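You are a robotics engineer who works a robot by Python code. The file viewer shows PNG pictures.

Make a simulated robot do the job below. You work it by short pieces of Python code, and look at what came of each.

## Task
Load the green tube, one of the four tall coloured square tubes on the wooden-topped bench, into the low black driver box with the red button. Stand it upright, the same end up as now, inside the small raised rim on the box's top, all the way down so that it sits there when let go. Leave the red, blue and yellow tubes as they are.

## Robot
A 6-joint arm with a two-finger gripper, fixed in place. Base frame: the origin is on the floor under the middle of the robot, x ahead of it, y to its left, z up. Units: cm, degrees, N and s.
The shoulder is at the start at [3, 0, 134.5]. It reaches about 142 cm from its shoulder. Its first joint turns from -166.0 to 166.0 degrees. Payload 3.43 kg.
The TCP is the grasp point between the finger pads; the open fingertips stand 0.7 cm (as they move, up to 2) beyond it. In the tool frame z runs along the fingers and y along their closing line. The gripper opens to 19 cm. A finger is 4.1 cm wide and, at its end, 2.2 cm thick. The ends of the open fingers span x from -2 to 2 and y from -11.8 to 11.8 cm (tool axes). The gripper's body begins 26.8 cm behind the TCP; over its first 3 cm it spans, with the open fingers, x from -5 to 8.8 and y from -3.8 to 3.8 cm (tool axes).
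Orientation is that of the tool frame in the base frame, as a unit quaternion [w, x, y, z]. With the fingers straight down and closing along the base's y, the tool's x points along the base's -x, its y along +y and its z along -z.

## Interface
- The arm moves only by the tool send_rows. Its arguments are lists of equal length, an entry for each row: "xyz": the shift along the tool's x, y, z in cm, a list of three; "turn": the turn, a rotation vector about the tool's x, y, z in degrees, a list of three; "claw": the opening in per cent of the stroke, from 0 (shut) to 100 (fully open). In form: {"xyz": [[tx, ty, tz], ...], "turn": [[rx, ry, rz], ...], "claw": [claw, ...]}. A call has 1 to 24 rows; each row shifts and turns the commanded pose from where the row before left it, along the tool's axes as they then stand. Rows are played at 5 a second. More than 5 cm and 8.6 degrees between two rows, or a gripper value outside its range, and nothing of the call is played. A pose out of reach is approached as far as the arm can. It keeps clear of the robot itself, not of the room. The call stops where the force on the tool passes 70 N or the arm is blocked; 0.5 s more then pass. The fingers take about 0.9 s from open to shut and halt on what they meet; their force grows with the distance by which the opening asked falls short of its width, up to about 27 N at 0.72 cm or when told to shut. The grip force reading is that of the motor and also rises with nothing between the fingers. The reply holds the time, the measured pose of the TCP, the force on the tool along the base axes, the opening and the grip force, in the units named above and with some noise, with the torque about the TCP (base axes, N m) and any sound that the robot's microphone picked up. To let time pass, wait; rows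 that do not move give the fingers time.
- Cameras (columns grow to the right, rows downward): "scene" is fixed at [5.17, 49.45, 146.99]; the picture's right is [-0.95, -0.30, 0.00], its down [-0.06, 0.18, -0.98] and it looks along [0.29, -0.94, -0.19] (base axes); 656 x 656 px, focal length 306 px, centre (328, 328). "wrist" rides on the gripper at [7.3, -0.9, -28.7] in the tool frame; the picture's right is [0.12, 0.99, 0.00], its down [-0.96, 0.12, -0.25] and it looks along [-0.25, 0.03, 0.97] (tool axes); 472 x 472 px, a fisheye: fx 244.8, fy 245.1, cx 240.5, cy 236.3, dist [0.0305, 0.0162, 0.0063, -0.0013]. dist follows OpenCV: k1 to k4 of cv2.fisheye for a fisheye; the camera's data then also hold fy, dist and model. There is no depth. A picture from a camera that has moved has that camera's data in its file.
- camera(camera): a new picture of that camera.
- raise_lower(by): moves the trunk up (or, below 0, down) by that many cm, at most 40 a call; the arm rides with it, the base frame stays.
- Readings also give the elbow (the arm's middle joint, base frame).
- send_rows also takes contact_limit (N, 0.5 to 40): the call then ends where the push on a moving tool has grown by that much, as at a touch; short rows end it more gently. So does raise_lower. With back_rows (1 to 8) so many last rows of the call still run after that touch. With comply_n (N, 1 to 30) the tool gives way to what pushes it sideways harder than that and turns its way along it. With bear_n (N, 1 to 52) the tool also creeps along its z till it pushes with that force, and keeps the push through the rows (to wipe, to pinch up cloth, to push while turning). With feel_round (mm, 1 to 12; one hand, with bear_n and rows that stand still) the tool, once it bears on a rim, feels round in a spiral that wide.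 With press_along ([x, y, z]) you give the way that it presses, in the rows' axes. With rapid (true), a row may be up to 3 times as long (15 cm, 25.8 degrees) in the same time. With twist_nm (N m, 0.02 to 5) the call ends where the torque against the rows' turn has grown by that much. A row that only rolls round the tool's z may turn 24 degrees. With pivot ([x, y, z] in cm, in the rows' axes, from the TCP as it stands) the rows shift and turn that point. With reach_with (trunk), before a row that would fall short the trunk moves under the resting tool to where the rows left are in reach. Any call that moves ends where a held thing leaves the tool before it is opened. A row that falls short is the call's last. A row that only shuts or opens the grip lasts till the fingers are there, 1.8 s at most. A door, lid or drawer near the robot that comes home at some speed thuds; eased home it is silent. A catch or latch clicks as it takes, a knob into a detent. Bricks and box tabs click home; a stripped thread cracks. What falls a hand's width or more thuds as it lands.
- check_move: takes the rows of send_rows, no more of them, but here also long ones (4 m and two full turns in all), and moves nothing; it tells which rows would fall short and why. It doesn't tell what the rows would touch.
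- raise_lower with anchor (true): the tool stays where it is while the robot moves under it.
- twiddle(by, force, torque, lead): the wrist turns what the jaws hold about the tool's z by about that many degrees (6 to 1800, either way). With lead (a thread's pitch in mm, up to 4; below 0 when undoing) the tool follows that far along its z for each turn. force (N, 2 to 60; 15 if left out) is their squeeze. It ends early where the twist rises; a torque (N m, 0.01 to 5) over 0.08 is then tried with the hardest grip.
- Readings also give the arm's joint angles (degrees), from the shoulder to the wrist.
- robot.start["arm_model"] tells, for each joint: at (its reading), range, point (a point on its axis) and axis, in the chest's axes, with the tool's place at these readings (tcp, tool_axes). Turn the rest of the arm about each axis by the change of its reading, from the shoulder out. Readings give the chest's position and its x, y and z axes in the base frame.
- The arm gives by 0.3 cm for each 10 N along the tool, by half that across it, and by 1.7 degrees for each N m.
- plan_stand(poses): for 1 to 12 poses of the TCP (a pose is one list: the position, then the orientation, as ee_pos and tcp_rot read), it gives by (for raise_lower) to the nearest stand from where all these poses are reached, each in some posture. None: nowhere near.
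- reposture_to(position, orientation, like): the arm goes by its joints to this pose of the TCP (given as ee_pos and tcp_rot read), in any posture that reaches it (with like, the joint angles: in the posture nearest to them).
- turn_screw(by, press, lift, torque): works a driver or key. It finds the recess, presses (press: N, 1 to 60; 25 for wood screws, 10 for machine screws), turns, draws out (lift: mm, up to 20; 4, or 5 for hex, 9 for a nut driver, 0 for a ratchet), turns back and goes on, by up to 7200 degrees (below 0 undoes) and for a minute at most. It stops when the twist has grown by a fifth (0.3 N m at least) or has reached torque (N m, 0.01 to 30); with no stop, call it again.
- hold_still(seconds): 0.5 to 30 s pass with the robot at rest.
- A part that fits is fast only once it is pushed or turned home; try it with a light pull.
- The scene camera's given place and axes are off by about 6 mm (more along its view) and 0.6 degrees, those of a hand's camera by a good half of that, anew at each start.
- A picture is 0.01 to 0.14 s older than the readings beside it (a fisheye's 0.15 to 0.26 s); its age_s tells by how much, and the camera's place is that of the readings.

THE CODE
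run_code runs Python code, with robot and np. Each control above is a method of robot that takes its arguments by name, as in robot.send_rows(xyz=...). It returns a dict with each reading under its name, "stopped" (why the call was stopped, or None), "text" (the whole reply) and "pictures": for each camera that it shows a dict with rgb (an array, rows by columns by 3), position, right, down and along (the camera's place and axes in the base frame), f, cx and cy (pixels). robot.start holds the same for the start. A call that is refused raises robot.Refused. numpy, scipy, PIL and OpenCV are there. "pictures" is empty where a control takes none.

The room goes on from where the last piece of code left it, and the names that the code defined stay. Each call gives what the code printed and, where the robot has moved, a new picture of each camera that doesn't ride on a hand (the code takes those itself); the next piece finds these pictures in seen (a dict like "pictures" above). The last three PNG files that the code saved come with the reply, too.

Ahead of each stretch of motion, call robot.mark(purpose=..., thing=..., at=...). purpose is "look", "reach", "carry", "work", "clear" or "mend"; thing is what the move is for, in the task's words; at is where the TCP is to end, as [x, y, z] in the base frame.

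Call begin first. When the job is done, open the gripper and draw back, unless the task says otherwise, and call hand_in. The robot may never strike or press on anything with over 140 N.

Request:
begin()

```text
The code runs in /workdir/runs/start0.
t: 0.0
ee_pos: [73.17, -35.34, 113.11]
tcp_rot: [-0.001, 0.0, 1.0, 0.0]
contact_force: [0.3, 0.4, -0.9]
torque: [0.0, 0.0, -0.04]
finger_gap: 19.01
grasp_force: 0.1
joint angles: [26.7, 40.2, 0.0, 83.6, 0.0, 56.2, -26.7]
elbow: [39.21, -18.21, 174.84]
trunk travel left (down, up): [-32.2, 11.8]
chest position: [0.1, -0.07, 134.37]
chest axes: [[1.0, -0.0002, -0.0009], [0.0002, 1.0, 0.0], [0.0009, 0.0, 1.0]]
at 0 s; pictures: scene
```

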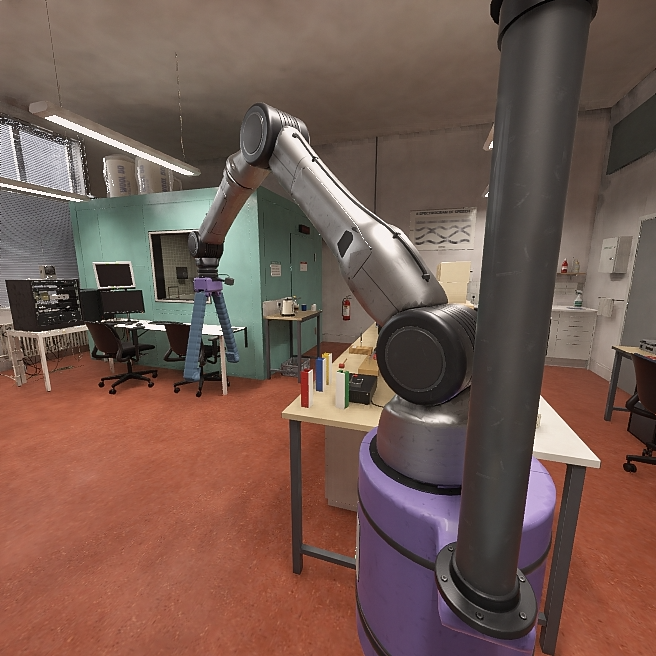

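```python
from PIL import Image
import cv2
print(robot.start.keys())
print(robot.start['arm_model'])
s=robot.camera(camera='scene')['pictures']['scene']
print({k:v for k,v in s.items() if k!='rgb'})
im=Image.fromarray(s['rgb']).crop((270,320,410,440)).resize((1120,960),Image.BICUBIC); im.save('s_crop.png')
w=robot.camera(camera='wrist')['pictures']['wrist']
print({k:v for k,v in w.items() if k!='rgb'})
Image.fromarray(w['rgb']).resize((944,944),Image.BICUBIC).save('w.png')
```

```text
dict_keys(['stopped', 'text', 't', 'ee_pos', 'tcp_rot', 'contact_force', 'torque', 'finger_gap', 'grasp_force', 'joint angles', 'elbow', 'trunk travel left (down, up)', 'chest position', 'chest axes', 'pictures', 'arm_model'])
{'at': [26.73, 40.23, 0.0, 83.57, 0.0, 56.2, -26.72], 'range': [[-164.0, 164.0], [-84.0, 118.0], [0.0, 0.0], [2.0, 147.0], [-164.0, 164.0], [-115.0, 115.0], [-172.0, 172.0]], 'point': [[2.89, 0.01, -17.65], [2.88, 0.01, 0.15], [12.73, -4.96, 13.22], [38.79, -18.1, 40.8], [51.24, -24.37, 36.89], [72.96, -35.3, 20.64], [72.96, -35.3, 13.64]], 'axis': [[0.0009, 0.0, -1.0], [0.4498, 0.8931, 0.0004], [0.0, 0.0, 0.0], [0.4498, 0.8931, 0.0004], [0.7426, -0.3738, -0.5557], [0.4498, 0.8931, 0.0003], [0.0009, -0.0001, -1.0]], 'slides': [False, False, False, False, False, False, False], 'tcp': [72.99, -35.3, -20.86], 'tool_axes': [[-1.0, 0.0001, -0.0009], [0.0001, 1.0, -0.0001], [0.0009, -0.0001, -1.0]]}
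{'position': array([  5.17,  49.45, 146.99]), 'right': array([-0.954 , -0.2997,  0.    ]), 'down': array([-0.0555,  0.1767, -0.9827]), 'along': array([ 0.2945, -0.9375, -0.1852]), 'f': 306.2, 'cx': 328.0, 'cy': 328.0, 'age_s': 0.102}
{'position': array([ 65.9 , -35.98, 141.92]), 'right': array([-1.185e-01,  9.929e-01, -8.000e-04]), 'down': array([0.9624, 0.115 , 0.2464]), 'along': array([ 0.2447,  0.0285, -0.9692]), 'f': 244.8, 'cx': 240.5, 'cy': 236.3, 'fy': 245.1, 'dist': array([ 0.0305,  0.0162,  0.0063, -0.0013]), 'model': 'fisheye', 'age_s': 0.187}
at 0 s; pictures: s_crop.png, w.png
```

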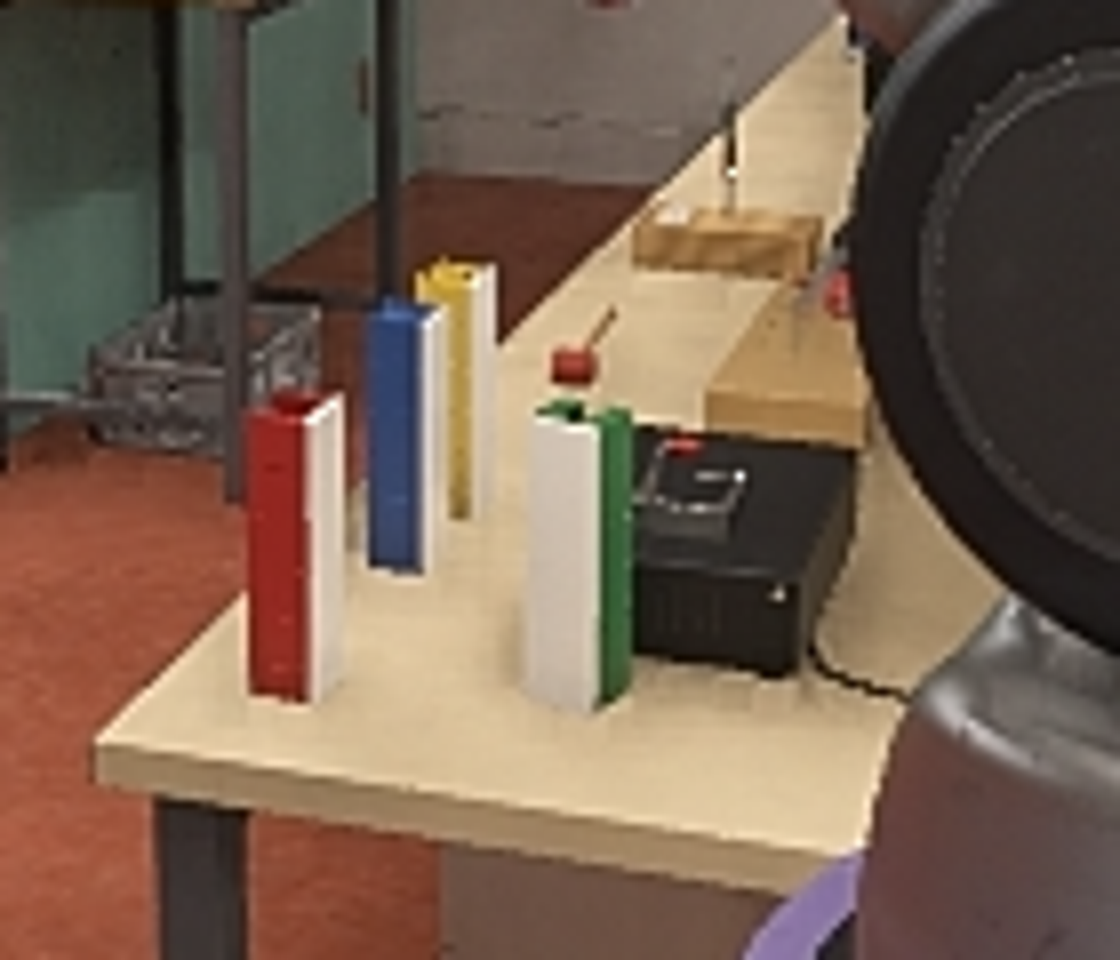

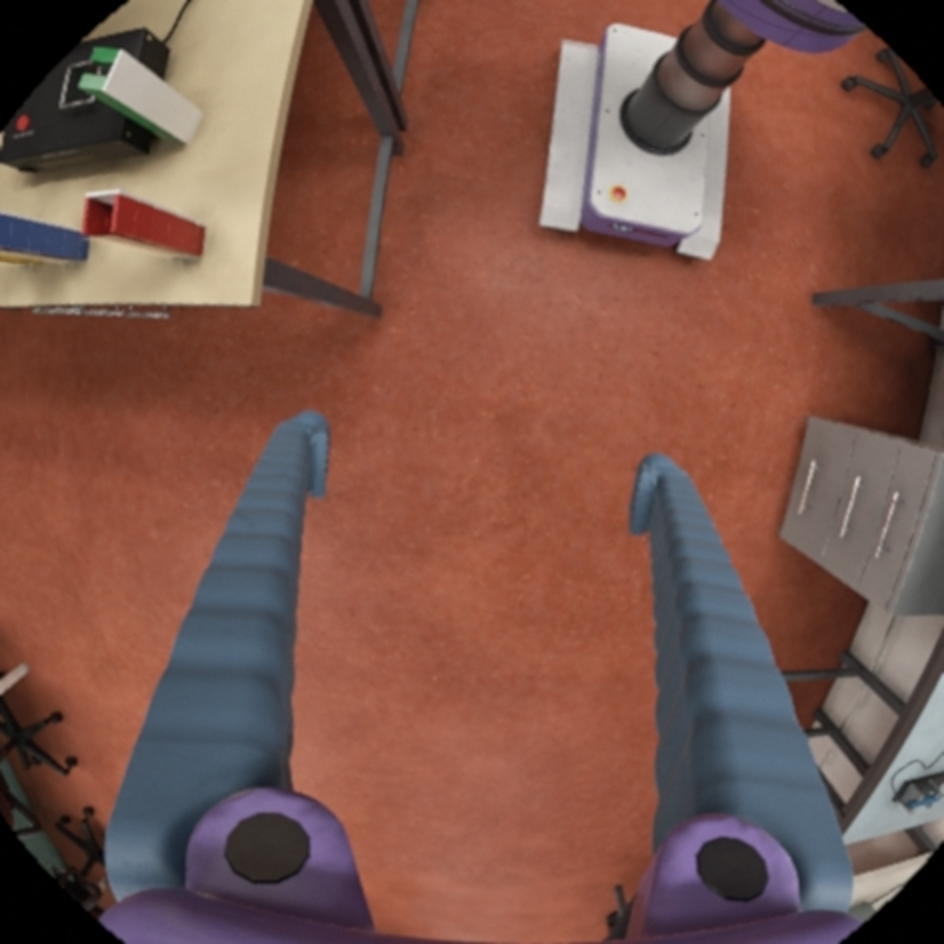

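```python
from scipy.spatial.transform import Rotation as R
def ray(p,u,v):
    if p.get('model')=='fisheye':
        xd=(u-p['cx'])/p['f']; yd=(v-p['cy'])/p['fy']
        td=np.hypot(xd,yd); th=td; k=p['dist']
        for _ in range(30):
            f=th*(1+k[0]*th**2+k[1]*th**4+k[2]*th**6+k[3]*th**8)-td
            df=1+3*k[0]*th**2+5*k[1]*th**4+7*k[2]*th**6+9*k[3]*th**8
            th-=f/df
        d=np.array([np.sin(th)*xd/max(td,1e-9),np.sin(th)*yd/max(td,1e-9),np.cos(th)])
    else:
        d=np.array([(u-p['cx'])/p['f'],(v-p['cy'])/p['f'],1.]); d/=np.linalg.norm(d)
    D=d[0]*p['right']+d[1]*p['down']+d[2]*p['along']
    return np.array(p['position'],float),D/np.linalg.norm(D)
def proj(p,X):
    X=np.atleast_2d(np.array(X,float))-p['position']
    x=X@p['right'];y=X@p['down'];z=X@p['along']
    if p.get('model')=='fisheye':
        r=np.hypot(x,y); th=np.arctan2(r,z);k=p['dist']
        td=th*(1+k[0]*th**2+k[1]*th**4+k[2]*th**6+k[3]*th**8)
        return np.c_[p['cx']+p['f']*td*x/r,p['cy']+p['fy']*td*y/r]
    return np.c_[p['cx']+p['f']*x/z,p['cy']+p['f']*y/z]
def tri(*rays):
    A=np.zeros((3,3));b=np.zeros(3)
    for o,d in rays:
        M=np.eye(3)-np.outer(d,d);A+=M;b+=M@o
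    X=np.linalg.solve(A,b)
    return X,[round(float(np.linalg.norm(np.cross(X-o,d))),2) for o,d in rays]
def onz(r,z):
    o,d=r; return o+d*(z-o[2])/d[2]
def crop(p,box,sc,name):
    im=Image.fromarray(p['rgb']).crop(box); im=im.resize((im.width*sc,im.height*sc),Image.BICUBIC); im.save(name); return im
s0=s;w0=w
crop(w0,(0,0,160,170),6,'w_crop.png')
S=lambda u,v: ray(s0,270+u/8-0.5,320+v/8-0.5)
W=lambda u,v: ray(w0,u/2-.5,v/2-.5)
print('table corner',tri(S(97,742),W(253,304)))
print('red bottom a',tri(S(250,694),W(201,256)))
print('red bottom b',tri(S(308,702),W(205,228)))
print('red top a',tri(S(248,410),W(112,235)))
print('red top b',tri(S(305,415),W(119,195)))
print('green bot a',tri(S(527,695),W(186,144)))
print('green bot b',tri(S(597,712),W(203,113)))
print('green top a',tri(S(533,418),W(98,92)))
print('green top b',tri(S(597,428),W(122,50)))
```

```text
table corner (array([ 62.41505557, -64.32072215,  85.48350385]), [0.09, 0.09])
red bottom a (array([ 56.56525969, -72.33427815,  85.5938512 ]), [0.02, 0.02])
red bottom b (array([ 52.9726278 , -72.19727777,  85.65194644]), [0.04, 0.04])
red top a (array([ 56.73744267, -72.58350633, 102.33976007]), [0.31, 0.31])
red top b (array([ 52.99119675, -71.94081757, 102.66693322]), [0.25, 0.25])
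green bot a (array([ 41.40367733, -77.15999988,  85.50049362]), [0.02, 0.02])
green bot b (array([ 37.01612404, -75.51730176,  85.6331626 ]), [0.27, 0.27])
green top a (array([ 41.33606914, -77.8019421 , 101.90944358]), [0.06, 0.06])
green top b (array([ 37.09492357, -75.43492674, 102.40836789]), [0.21, 0.21])
at 0 s; pictures: w_crop.png
```

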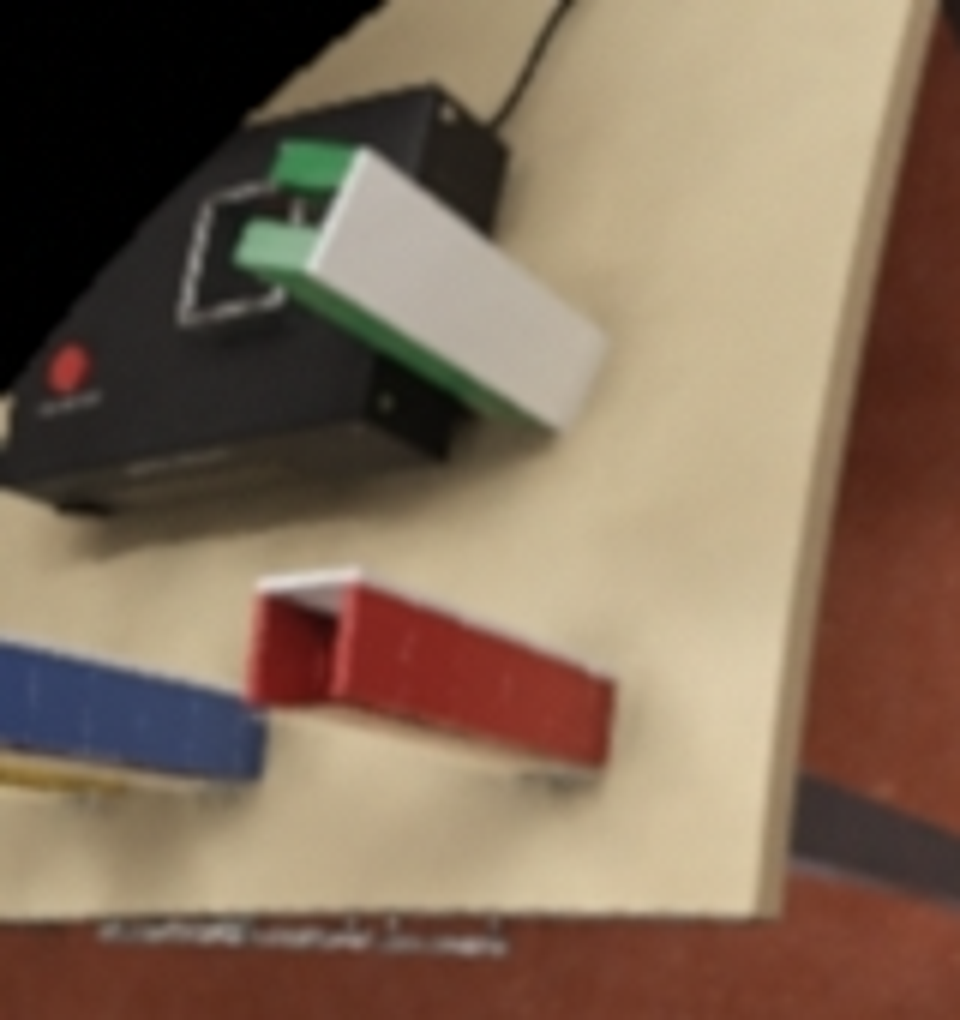

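```python
W6=lambda u,v: ray(w0,u/6-.5,v/6-.5)
print('box corner',tri(S(800,580),W6(437,85)))
print('box corner bot',tri(S(797,668),W6(508,150)))
print('button',tri(S(682,443),W6(68,368)))
print('rim far right',tri(S(742,475),W6(210,200)))
print('rim far left',tri(S(658,468),W6(182,322)))
print('rim near left',tri(S(640,503),W6(282,297)))
for uv in [(210,200),(182,322),(282,297),(300,200)]: print(onz(W6(*uv),93.5))
for uv in [(437,85),(365,420),(0,485)]: print(onz(W6(*uv),92))
for uv in [(365,148),(305,272),(235,262),(282,142)]: print(onz(W6(*uv),102.3))
acc=np.mean([robot.camera(camera='scene')['pictures']['scene']['rgb'].astype(float) for _ in range(8)],0)
sa=dict(s0);sa['rgb']=(255*(acc/255)**0.6).astype(np.uint8)
crop(sa,(325,355,395,415),14,'s_crop.png')
```

```text
box corner (array([ 26.87757598, -82.76893743,  91.90765905]), [0.23, 0.23])
box corner bot (array([ 26.97359329, -82.73262412,  86.45429256]), [0.32, 0.32])
button (array([  37.75197884, -100.85200547,   93.03028621]), [0.11, 0.11])
rim far right (array([ 32.05968651, -91.75771102,  94.54494642]), [0.2, 0.2])
rim far left (array([ 37.45968439, -92.27785863,  94.21533348]), [0.22, 0.22])
rim near left (array([ 37.23809615, -86.63994576,  94.0168114 ]), [0.19, 0.19])
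[ 31.52936578 -92.71621447  93.5       ]
[ 37.24958523 -92.82867985  93.5       ]
[ 37.11784707 -86.95261469  93.5       ]
[ 32.62694398 -87.14931356  93.5       ]
[ 27.19801854 -82.43135154  92.        ]
[ 42.6523025  -82.35447363  92.        ]
[  42.32312817 -105.8571393    92.        ]
[ 37.1487441  -75.36781406 102.3       ]
[ 41.5679145  -76.83925479 102.3       ]
[ 40.56441015 -80.38584302 102.3       ]
[ 36.10301124 -79.4211855  102.3       ]
at 0 s; pictures: s_crop.png
```

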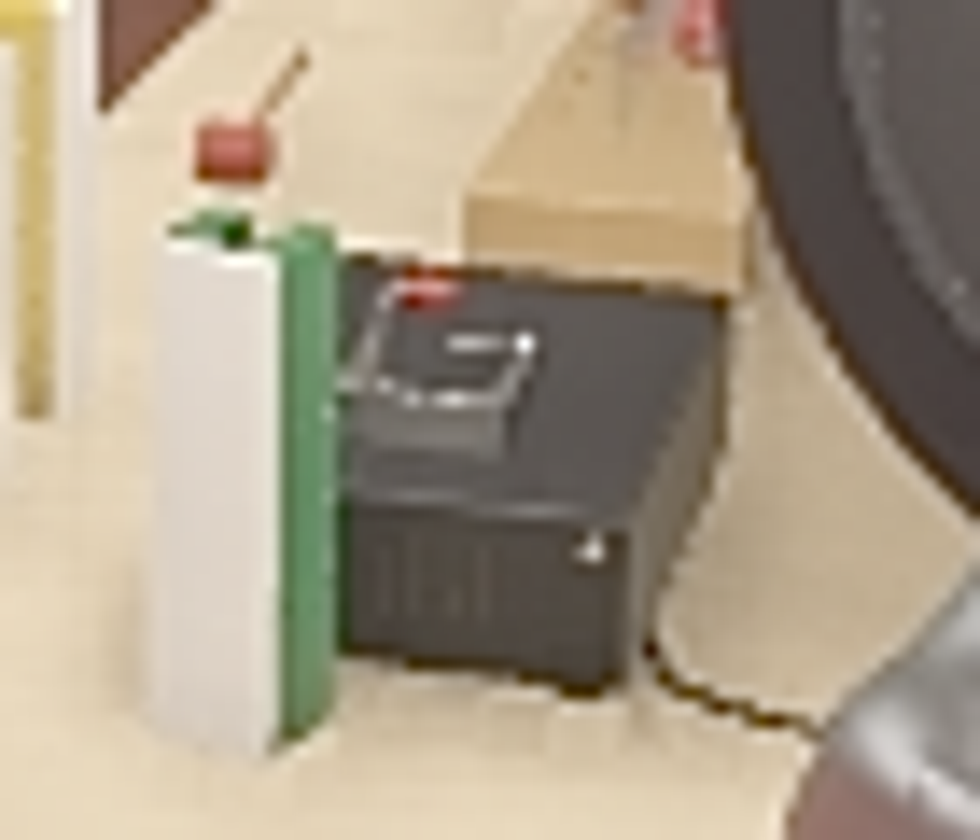

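```python
def q2R(q): return R.from_quat([q[1],q[2],q[3],q[0]])
R0=R.from_matrix(np.diag([-1.,1,-1]))
def Ryaw(a): return R.from_euler('z',a,degrees=True)*R0
state={'r':robot.start}
def pose(): 
    r=state['r']; return np.array(r['ee_pos'],float),q2R(r['tcp_rot'])
def rows_from(p,Rc,poses):
    xyz=[];turn=[]
    for pn,Rn in poses:
        xyz.append([float(x) for x in Rc.inv().apply(pn-p)]); turn.append([float(x) for x in (Rc.inv()*Rn).as_rotvec(degrees=True)])
        p,Rc=pn,Rn
    return xyz,turn
def line(p,Rc,pt,Rt,n,smooth=True):
    dv=(Rc.inv()*Rt).as_rotvec(); out=[];ss=[]
    for i in range(1,n+1):
        t=i/n; s_=3*t*t-2*t**3 if smooth else t
        out.append((p+(np.array(pt)-p)*s_,Rc*R.from_rotvec(dv*s_)));ss.append(s_)
    return out,np.array(ss)
def send(**k):
    r=robot.send_rows(**k); state['r']=r; print(r['text']); return r
def wpic(n=4):
    ps=[robot.camera(camera='wrist')['pictures']['wrist'] for _ in range(n)]
    p=dict(ps[-1]); p['rgb']=np.mean([q['rgb'].astype(float) for q in ps[1:]],0).astype(np.uint8); return p
p,Rc=pose()
tgt=[38.8,-77.9,110]
ps,ss=line(p,Rc,tgt,Ryaw(-110),20)
xyz,turn=rows_from(p,Rc,ps)
claw=[float(100-45*s_) for s_ in ss]
print(np.linalg.norm(xyz,axis=1).max(),np.linalg.norm(turn,axis=1).max())
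c=robot.check_move(xyz=xyz,turn=turn,claw=claw);print(c['text'])
```

```text
4.095810685647294 8.222502998887913
every row is in reach
at 0 s; pictures: scene
```

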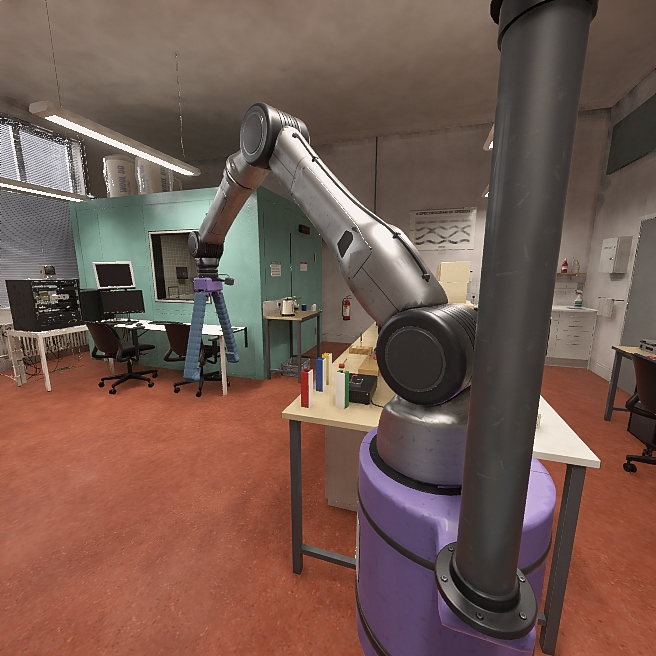

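```python
robot.mark(purpose='reach',thing='green tube',at=tgt)
r=send(xyz=xyz,turn=turn,claw=claw)
w1=wpic(6)
Image.fromarray(w1['rgb']).resize((944,944),Image.BICUBIC).save('w.png')
print({k:v for k,v in w1.items() if k!='rgb'})
```

```text
t: 5.2
ee_pos: [38.69, -77.79, 110.32]
tcp_rot: [0.001, 0.82, 0.573, 0.0]
contact_force: [-0.3, 0.5, 1.0]
torque: [-0.06, -0.02, 0.0]
finger_gap: 10.5
grasp_force: 0.1
joint angles: [65.3, 48.5, 0.0, 70.5, -0.1, 60.8, 44.7]
elbow: [22.15, -41.48, 168.71]
joints allow a turn about the tool's z of: [120.0, -210.0]
trunk travel left (down, up): [-32.2, 11.8]
chest position: [0.04, -0.0, 134.26]
chest axes: [[1.0, -0.0001, -0.0004], [0.0001, 1.0, 0.0], [0.0004, 0.0, 1.0]]
{'position': array([ 40.33, -70.69, 138.87]), 'right': array([ 9.739e-01, -2.270e-01, -8.000e-04]), 'down': array([-0.2195, -0.9426,  0.2515]), 'along': array([-0.0579, -0.2448, -0.9678]), 'f': 244.8, 'cx': 240.5, 'cy': 236.3, 'fy': 245.1, 'dist': array([ 0.0305,  0.0162,  0.0063, -0.0013]), 'model': 'fisheye', 'age_s': 0.18}
at 5 s; pictures: scene, w.png
```

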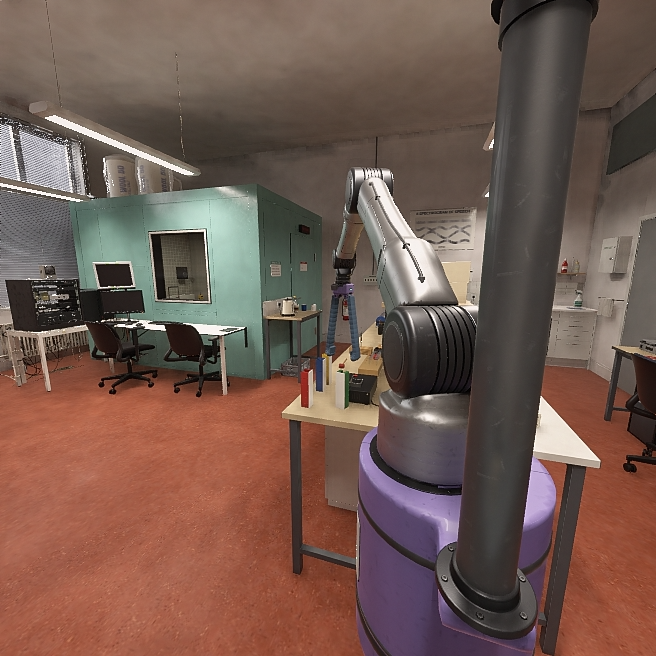

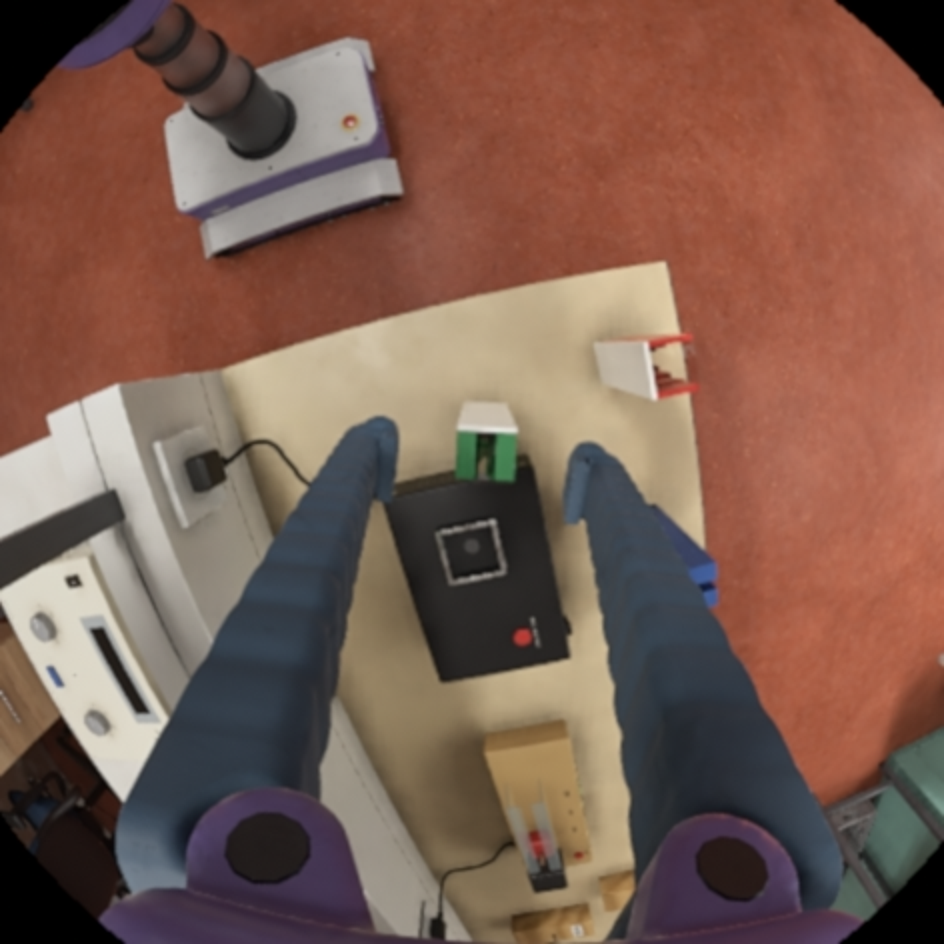

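```python
def ortho(p,c,z,half=5,ppc=80,gamma=1.0,grid=True):
    n=int(2*half*ppc)
    xs=c[0]-half+(np.arange(n)+.5)/ppc; ys=c[1]+half-(np.arange(n)+.5)/ppc
    X,Y=np.meshgrid(xs,ys)
    uv=proj(p,np.c_[X.ravel(),Y.ravel(),np.full(X.size,z)]).astype(np.float32)
    im=cv2.remap(p['rgb'],uv[:,0].reshape(n,n),uv[:,1].reshape(n,n),cv2.INTER_CUBIC)
    im=(255*(im/255.)**gamma).astype(np.uint8)
    if grid:
        for gx in range(int(np.ceil(c[0]-half)),int(c[0]+half)+1):
            for gy in range(int(np.ceil(c[1]-half)),int(np.floor(c[1]+half))+1):
                cv2.circle(im,(int((gx-c[0]+half)*ppc),int((c[1]+half-gy)*ppc)),2,(0,255,255),-1)
    return im
crop(w1,(205,190,275,300),10,'w_crop.png')
Image.fromarray(ortho(w1,(39,-78),102.3)).save('o1.png')
Image.fromarray(ortho(w1,(35,-89),94.2,gamma=0.6)).save('o2.png')
```

```text
at 5 s; pictures: w_crop.png, o1.png, o2.png
```

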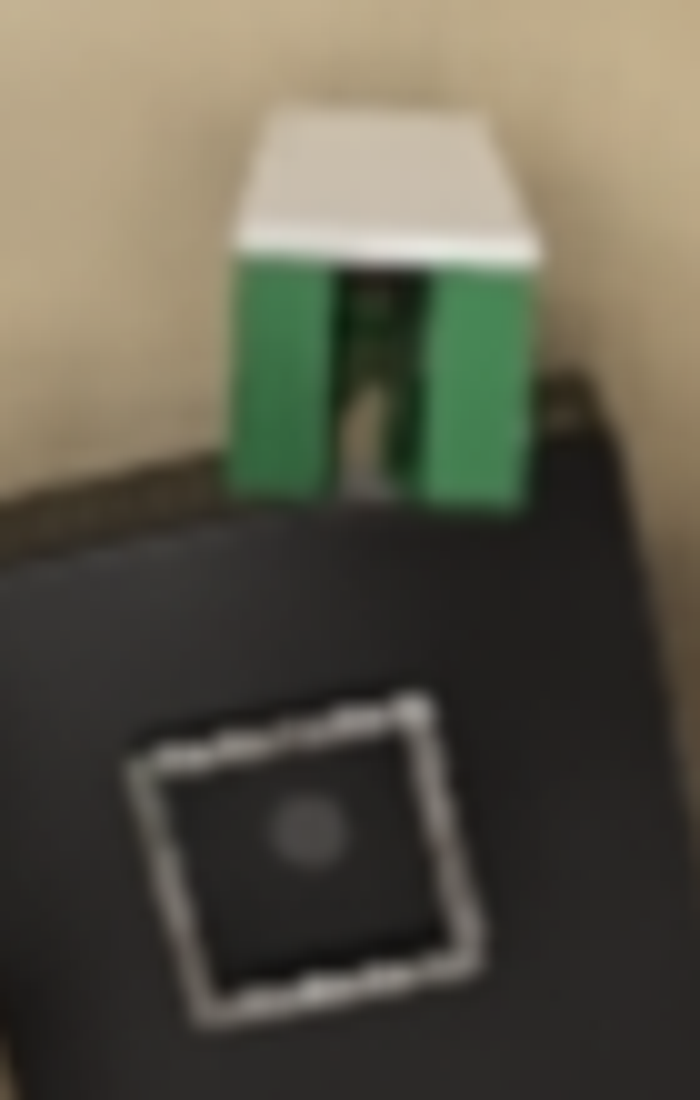

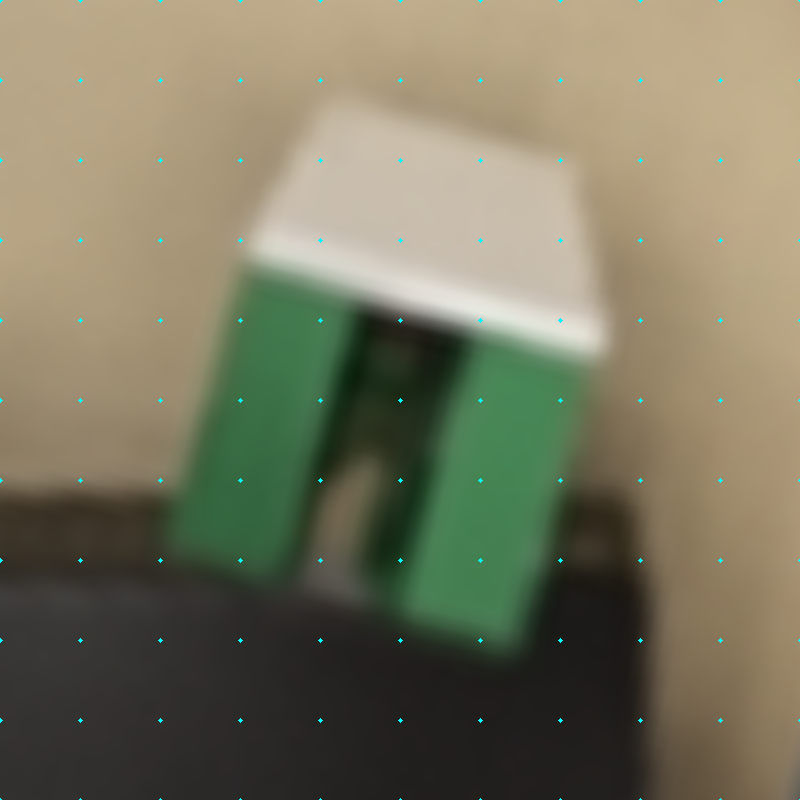

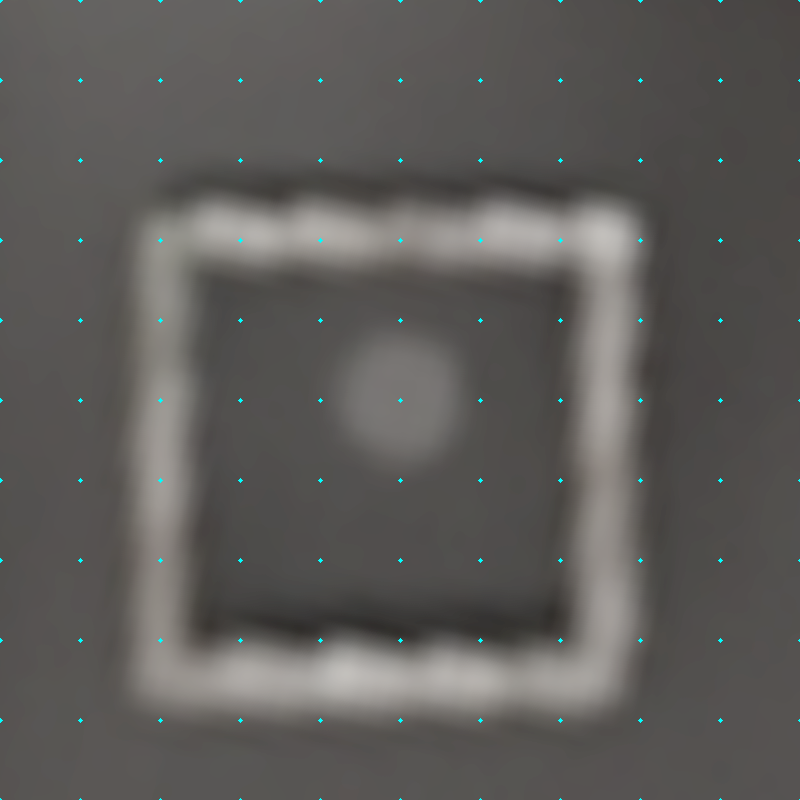

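```python
W1=lambda u,v: ray(w1,205+u/10-.5,190+v/10-.5)
print('bot L',onz(W1(275,103),85.5),tri(W1(275,103),W6(608,340),S(597,712)))
print('bot R',onz(W1(485,112),85.5),tri(W1(485,112),W6(558,433),S(527,695)))
print('top L',tri(W1(236,232),W6(365,148),S(597,428)))
print('top R',tri(W1(540,243),W6(310,272),S(533,418)))
print('rim a',tri(W1(205,1012),W6(210,200),S(742,475)))
print('rim b',tri(W1(472,960),W6(184,320)))
print('rim c',tri(W1(415,708),W6(282,297),S(640,503)))
print('table corner',tri(ray(w1,666/2-.5,261/2-.5),W(253,304),S(97,742)))
print('button',tri(ray(w1,523/2-.5,637/2-.5),W6(68,368),S(682,443)))
p,Rc=pose()
im=np.array(crop(w1,(170,190,320,280),7,'w_crop.png'))
for sy in(-1,1):
    for x in(-2,0,2):
        for z in(-2,0,1.7):
            uv=proj(w1,p+Rc.apply([x,sy*5.25,z]))[0]
            cv2.circle(im,(int((uv[0]+.5-170)*7),int((uv[1]+.5-190)*7)),3,(255,0,0) if z==0 else (255,255,0),-1)
Image.fromarray(im).save('w_crop.png')
crop(seen['scene'],(310,275,390,415),7,'s_crop.png')
```

```text
bot L [ 37.19644059 -75.75847129  85.5       ] (array([ 37.09003673, -75.69785842,  85.53480766]), [0.12, 0.27, 0.29])
bot R [ 41.62096134 -76.98917992  85.5       ] (array([ 41.49652238, -77.0411762 ,  85.57128345]), [0.14, 0.03, 0.14])
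top L (array([ 37.08017812, -75.76674564, 102.29919177]), [0.18, 0.29, 0.17])
top R (array([ 41.36931391, -77.15087453, 102.03323166]), [0.24, 0.19, 0.28])
rim a (array([ 32.02821395, -92.12123282,  94.41420316]), [0.16, 0.31, 0.17])
rim b (array([ 37.3923571 , -92.60545417,  93.71148011]), [0.15, 0.15])
rim c (array([ 37.35260654, -86.88908407,  93.92106319]), [0.27, 0.28, 0.23])
table corner (array([ 62.59135882, -64.80836749,  85.12983945]), [0.28, 0.36, 0.13])
button (array([  37.74164899, -101.29187377,   92.88587828]), [0.18, 0.26, 0.1])
at 5 s; pictures: w_crop.png, s_crop.png
```

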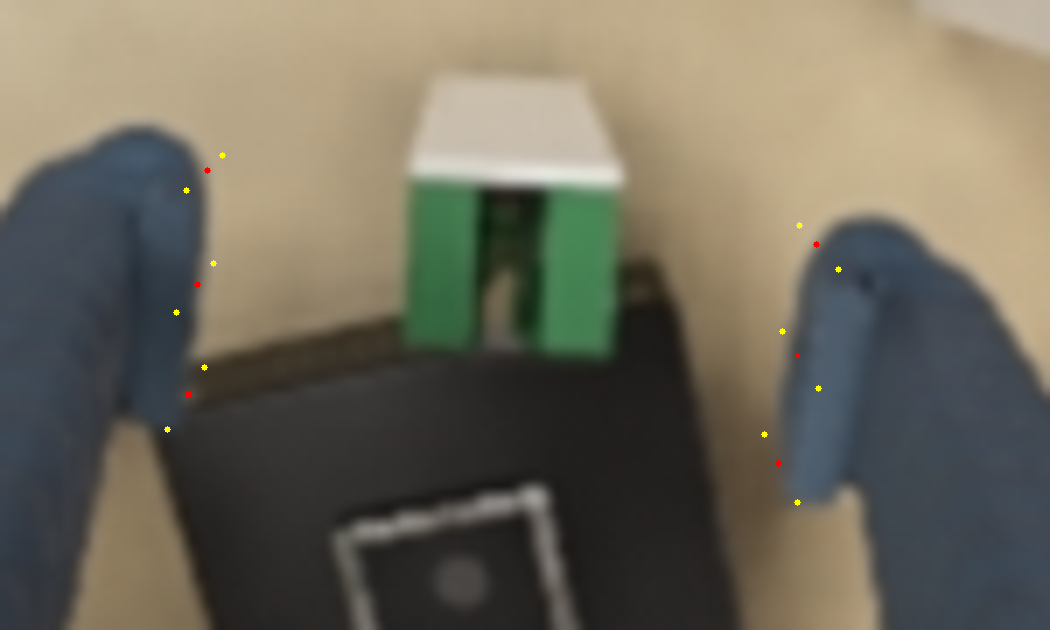

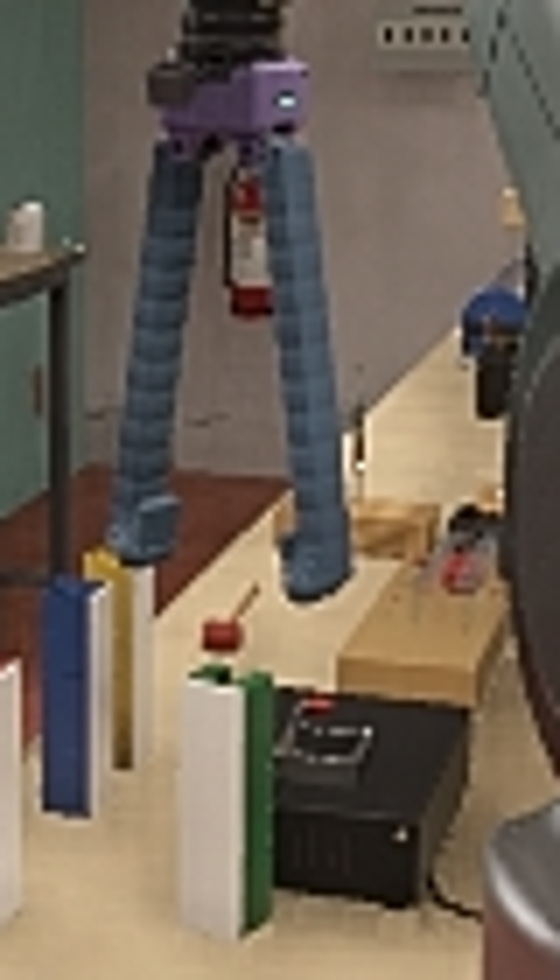

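```python
def mpose(n=8):
    rs=[robot.camera(camera='wrist') for _ in range(n)]
    if 'ee_pos' not in rs[0]: 
        print('no ee_pos', rs[0].keys()); return pose()
    P=np.array([r['ee_pos'] for r in rs]); 
    return P.mean(0),R.concatenate([q2R(r['tcp_rot']) for r in rs]).mean()
p,Rc=mpose(); print(p,(Rc*R0.inv()).as_euler('xyz',degrees=True))
tgt=[38.75,-78.55,98.8]
n=9
ps,ss=line(p,Rc,tgt,Ryaw(-105.3),n)
# finish the sideways part and the turn before the fingers pass the tube's top
dv=(Rc.inv()*Ryaw(-105.3)).as_rotvec()
ps=[(np.r_[p[:2]+(np.array(tgt[:2])-p[:2])*min(1,2*s_),q[0][2]],Rc*R.from_rotvec(dv*min(1,2*s_))) for q,s_ in zip(ps,ss)]
xyz,turn=rows_from(p,Rc,ps)
robot.mark(purpose='reach',thing='green tube',at=tgt)
r=send(xyz=xyz,turn=turn,claw=[float(55-13*s_) for s_ in ss])
w2=wpic(6)
crop(w2,(170,170,320,350),6,'w_crop.png')
Image.fromarray(ortho(w2,(39,-78),102.3)).save('o1.png')
Image.fromarray(ortho(w2,(35,-89),94.2,gamma=0.6)).save('o2.png')
p,Rc=mpose(); print(p,(Rc*R0.inv()).as_euler('xyz',degrees=True))
```

```text
no ee_pos dict_keys(['stopped', 'text', 'taken', 'pictures'])
[ 38.69 -77.79 110.32] [ 9.38966375e-02 -6.56130801e-02 -1.10109856e+02]
t: 7.7
ee_pos: [38.89, -78.56, 98.65]
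tcp_rot: [-0.001, 0.795, 0.606, 0.002]
contact_force: [0.3, -0.1, -0.3]
torque: [0.0, -0.03, -0.02]
finger_gap: 7.99
grasp_force: 0.1
joint angles: [65.6, 55.7, 0.0, 71.7, 0.3, 52.8, 39.5]
elbow: [23.56, -44.9, 162.93]
joints allow a turn about the tool's z of: [130.0, -210.0]
trunk travel left (down, up): [-32.2, 11.8]
chest position: [0.06, -0.02, 134.26]
chest axes: [[1.0, 0.0, -0.0005], [0.0, 1.0, 0.0001], [0.0005, -0.0001, 1.0]]
no ee_pos dict_keys(['stopped', 'text', 'taken', 'pictures'])
[ 38.89 -78.56  98.65] [ 4.78202473e-02  2.51828716e-01 -1.05365946e+02]
at 8 s; pictures: scene, w_crop.png, o1.png, o2.png
```

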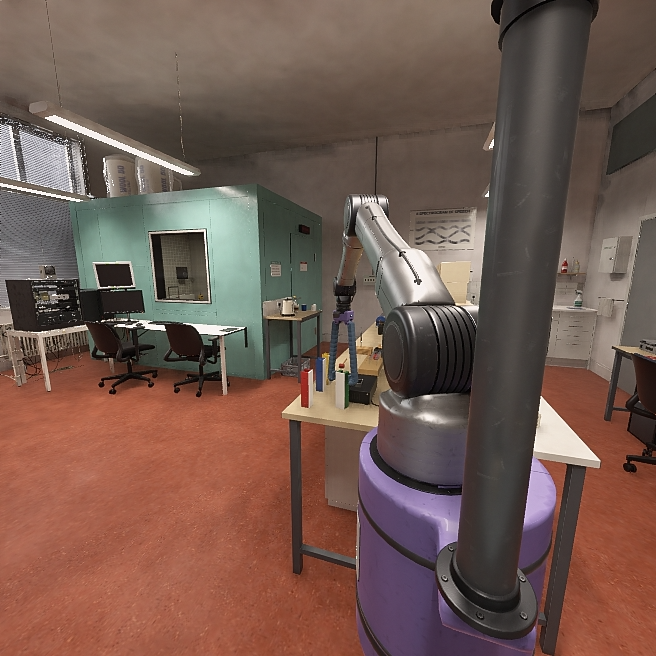

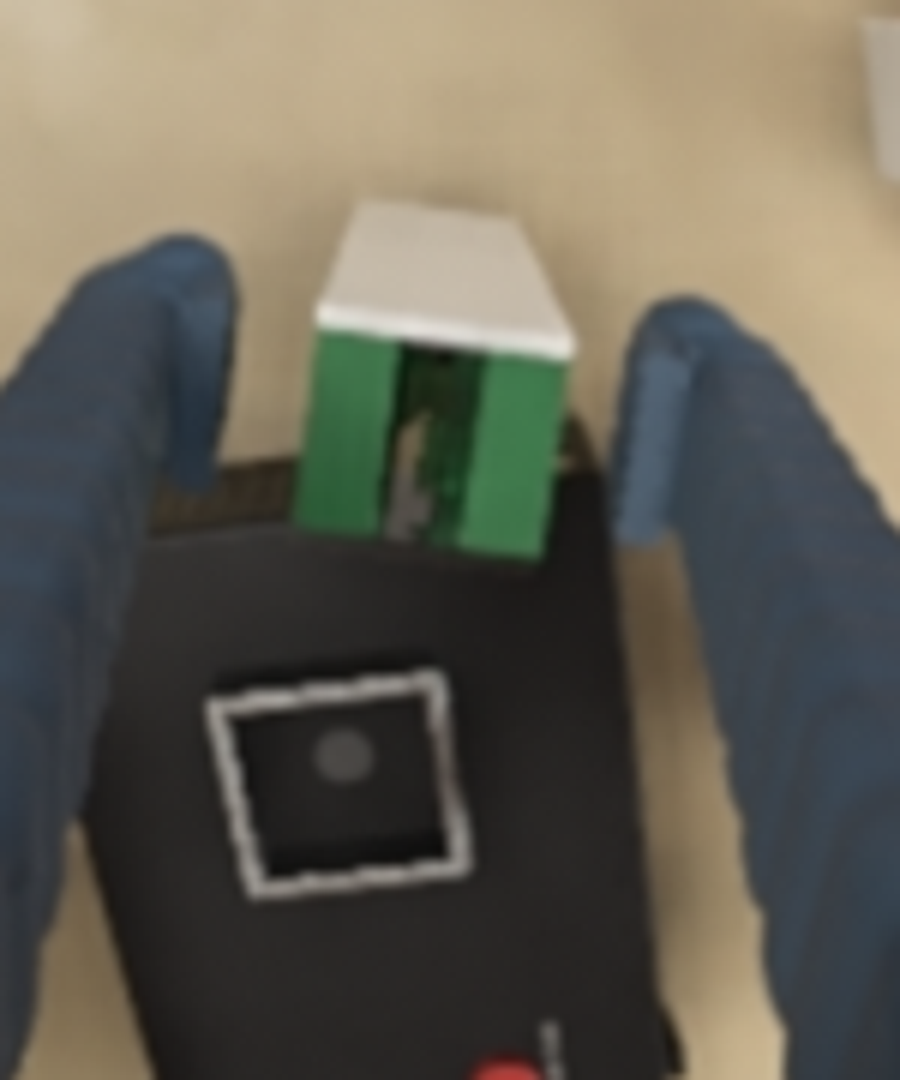

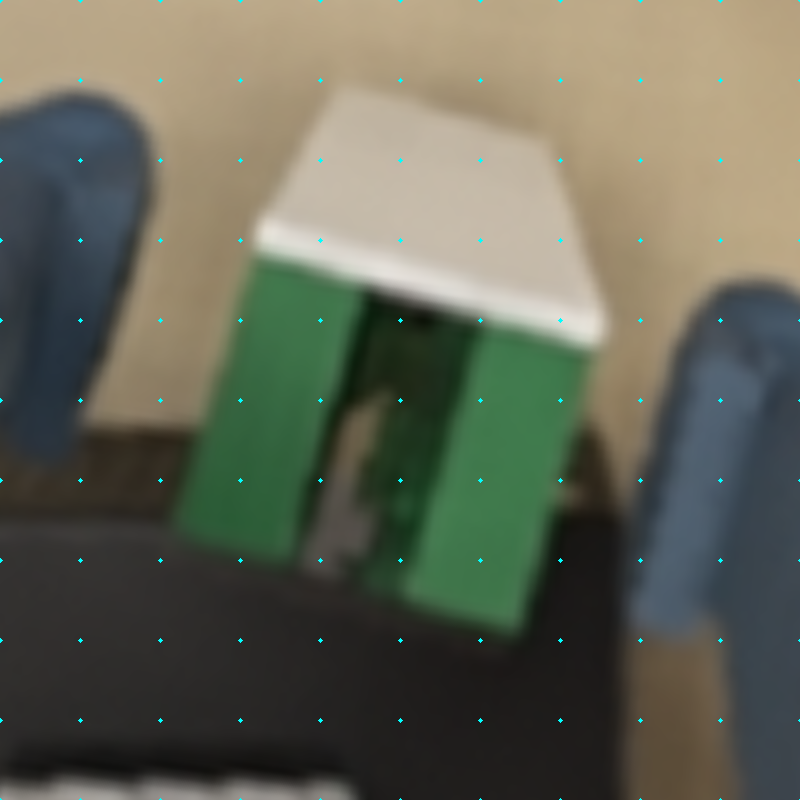

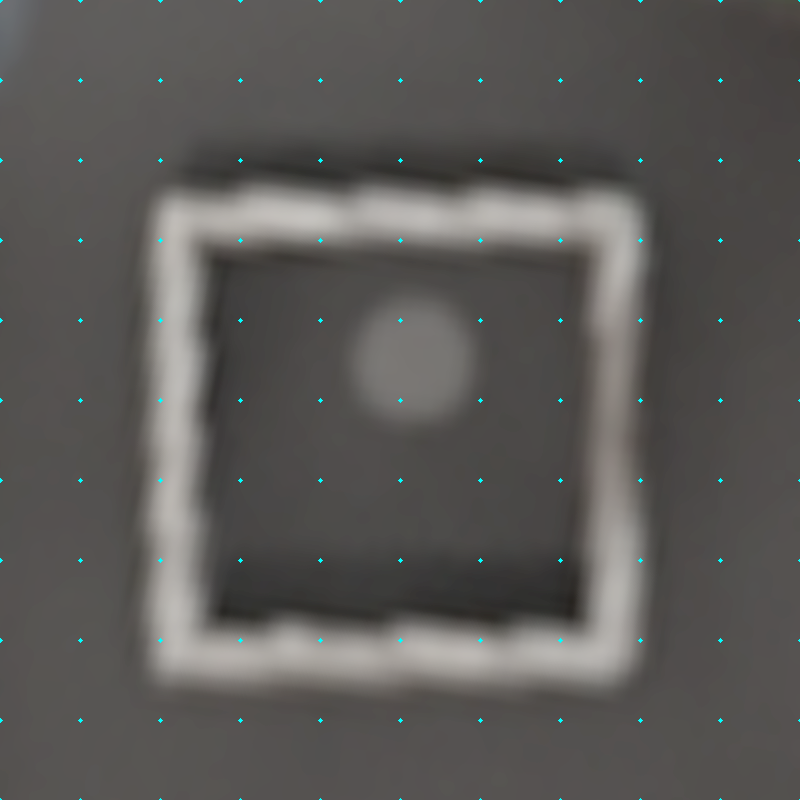

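```python
robot.mark(purpose='reach',thing='green tube',at=tgt)
r=send(xyz=[[0,0,0]]*4,turn=[[0,0,0]]*4,claw=[33,26,20,10])
rg=r
w3=wpic(6)
print(w2['position'],w3['position'],w2['along'],w3['along'])
crop(w3,(170,170,320,350),6,'w_crop.png')
Image.fromarray(ortho(w3,(39,-78),102.3,gamma=0.6)).save('o1.png')
Image.fromarray(ortho(w3,(35,-89),94.2,gamma=0.6)).save('o2.png')
```

```text
t: 9.3
ee_pos: [38.91, -78.6, 98.69]
tcp_rot: [-0.002, 0.795, 0.606, 0.001]
contact_force: [1.4, 0.8, 2.1]
mean force: [0.19, -0.09, 0.38]
torque: [0.02, -0.05, 0.04]
finger_gap: 4.57
grasp_force: 26.5
joint angles: [65.6, 55.8, 0.0, 71.4, 0.2, 53.1, 39.5]
elbow: [23.61, -45.36, 162.9]
joints allow a turn about the tool's z of: [130.0, -210.0]
trunk travel left (down, up): [-32.2, 11.8]
chest position: [0.07, -0.02, 134.26]
chest axes: [[1.0, 0.0, -0.0006], [0.0, 1.0, 0.0001], [0.0006, -0.0001, 1.0]]
[ 39.77 -71.56 127.26] [ 39.81 -71.62 127.3 ] [-0.0354 -0.2389 -0.9704] [-0.0359 -0.2372 -0.9708]
at 9 s; pictures: scene, w_crop.png, o1.png, o2.png
```

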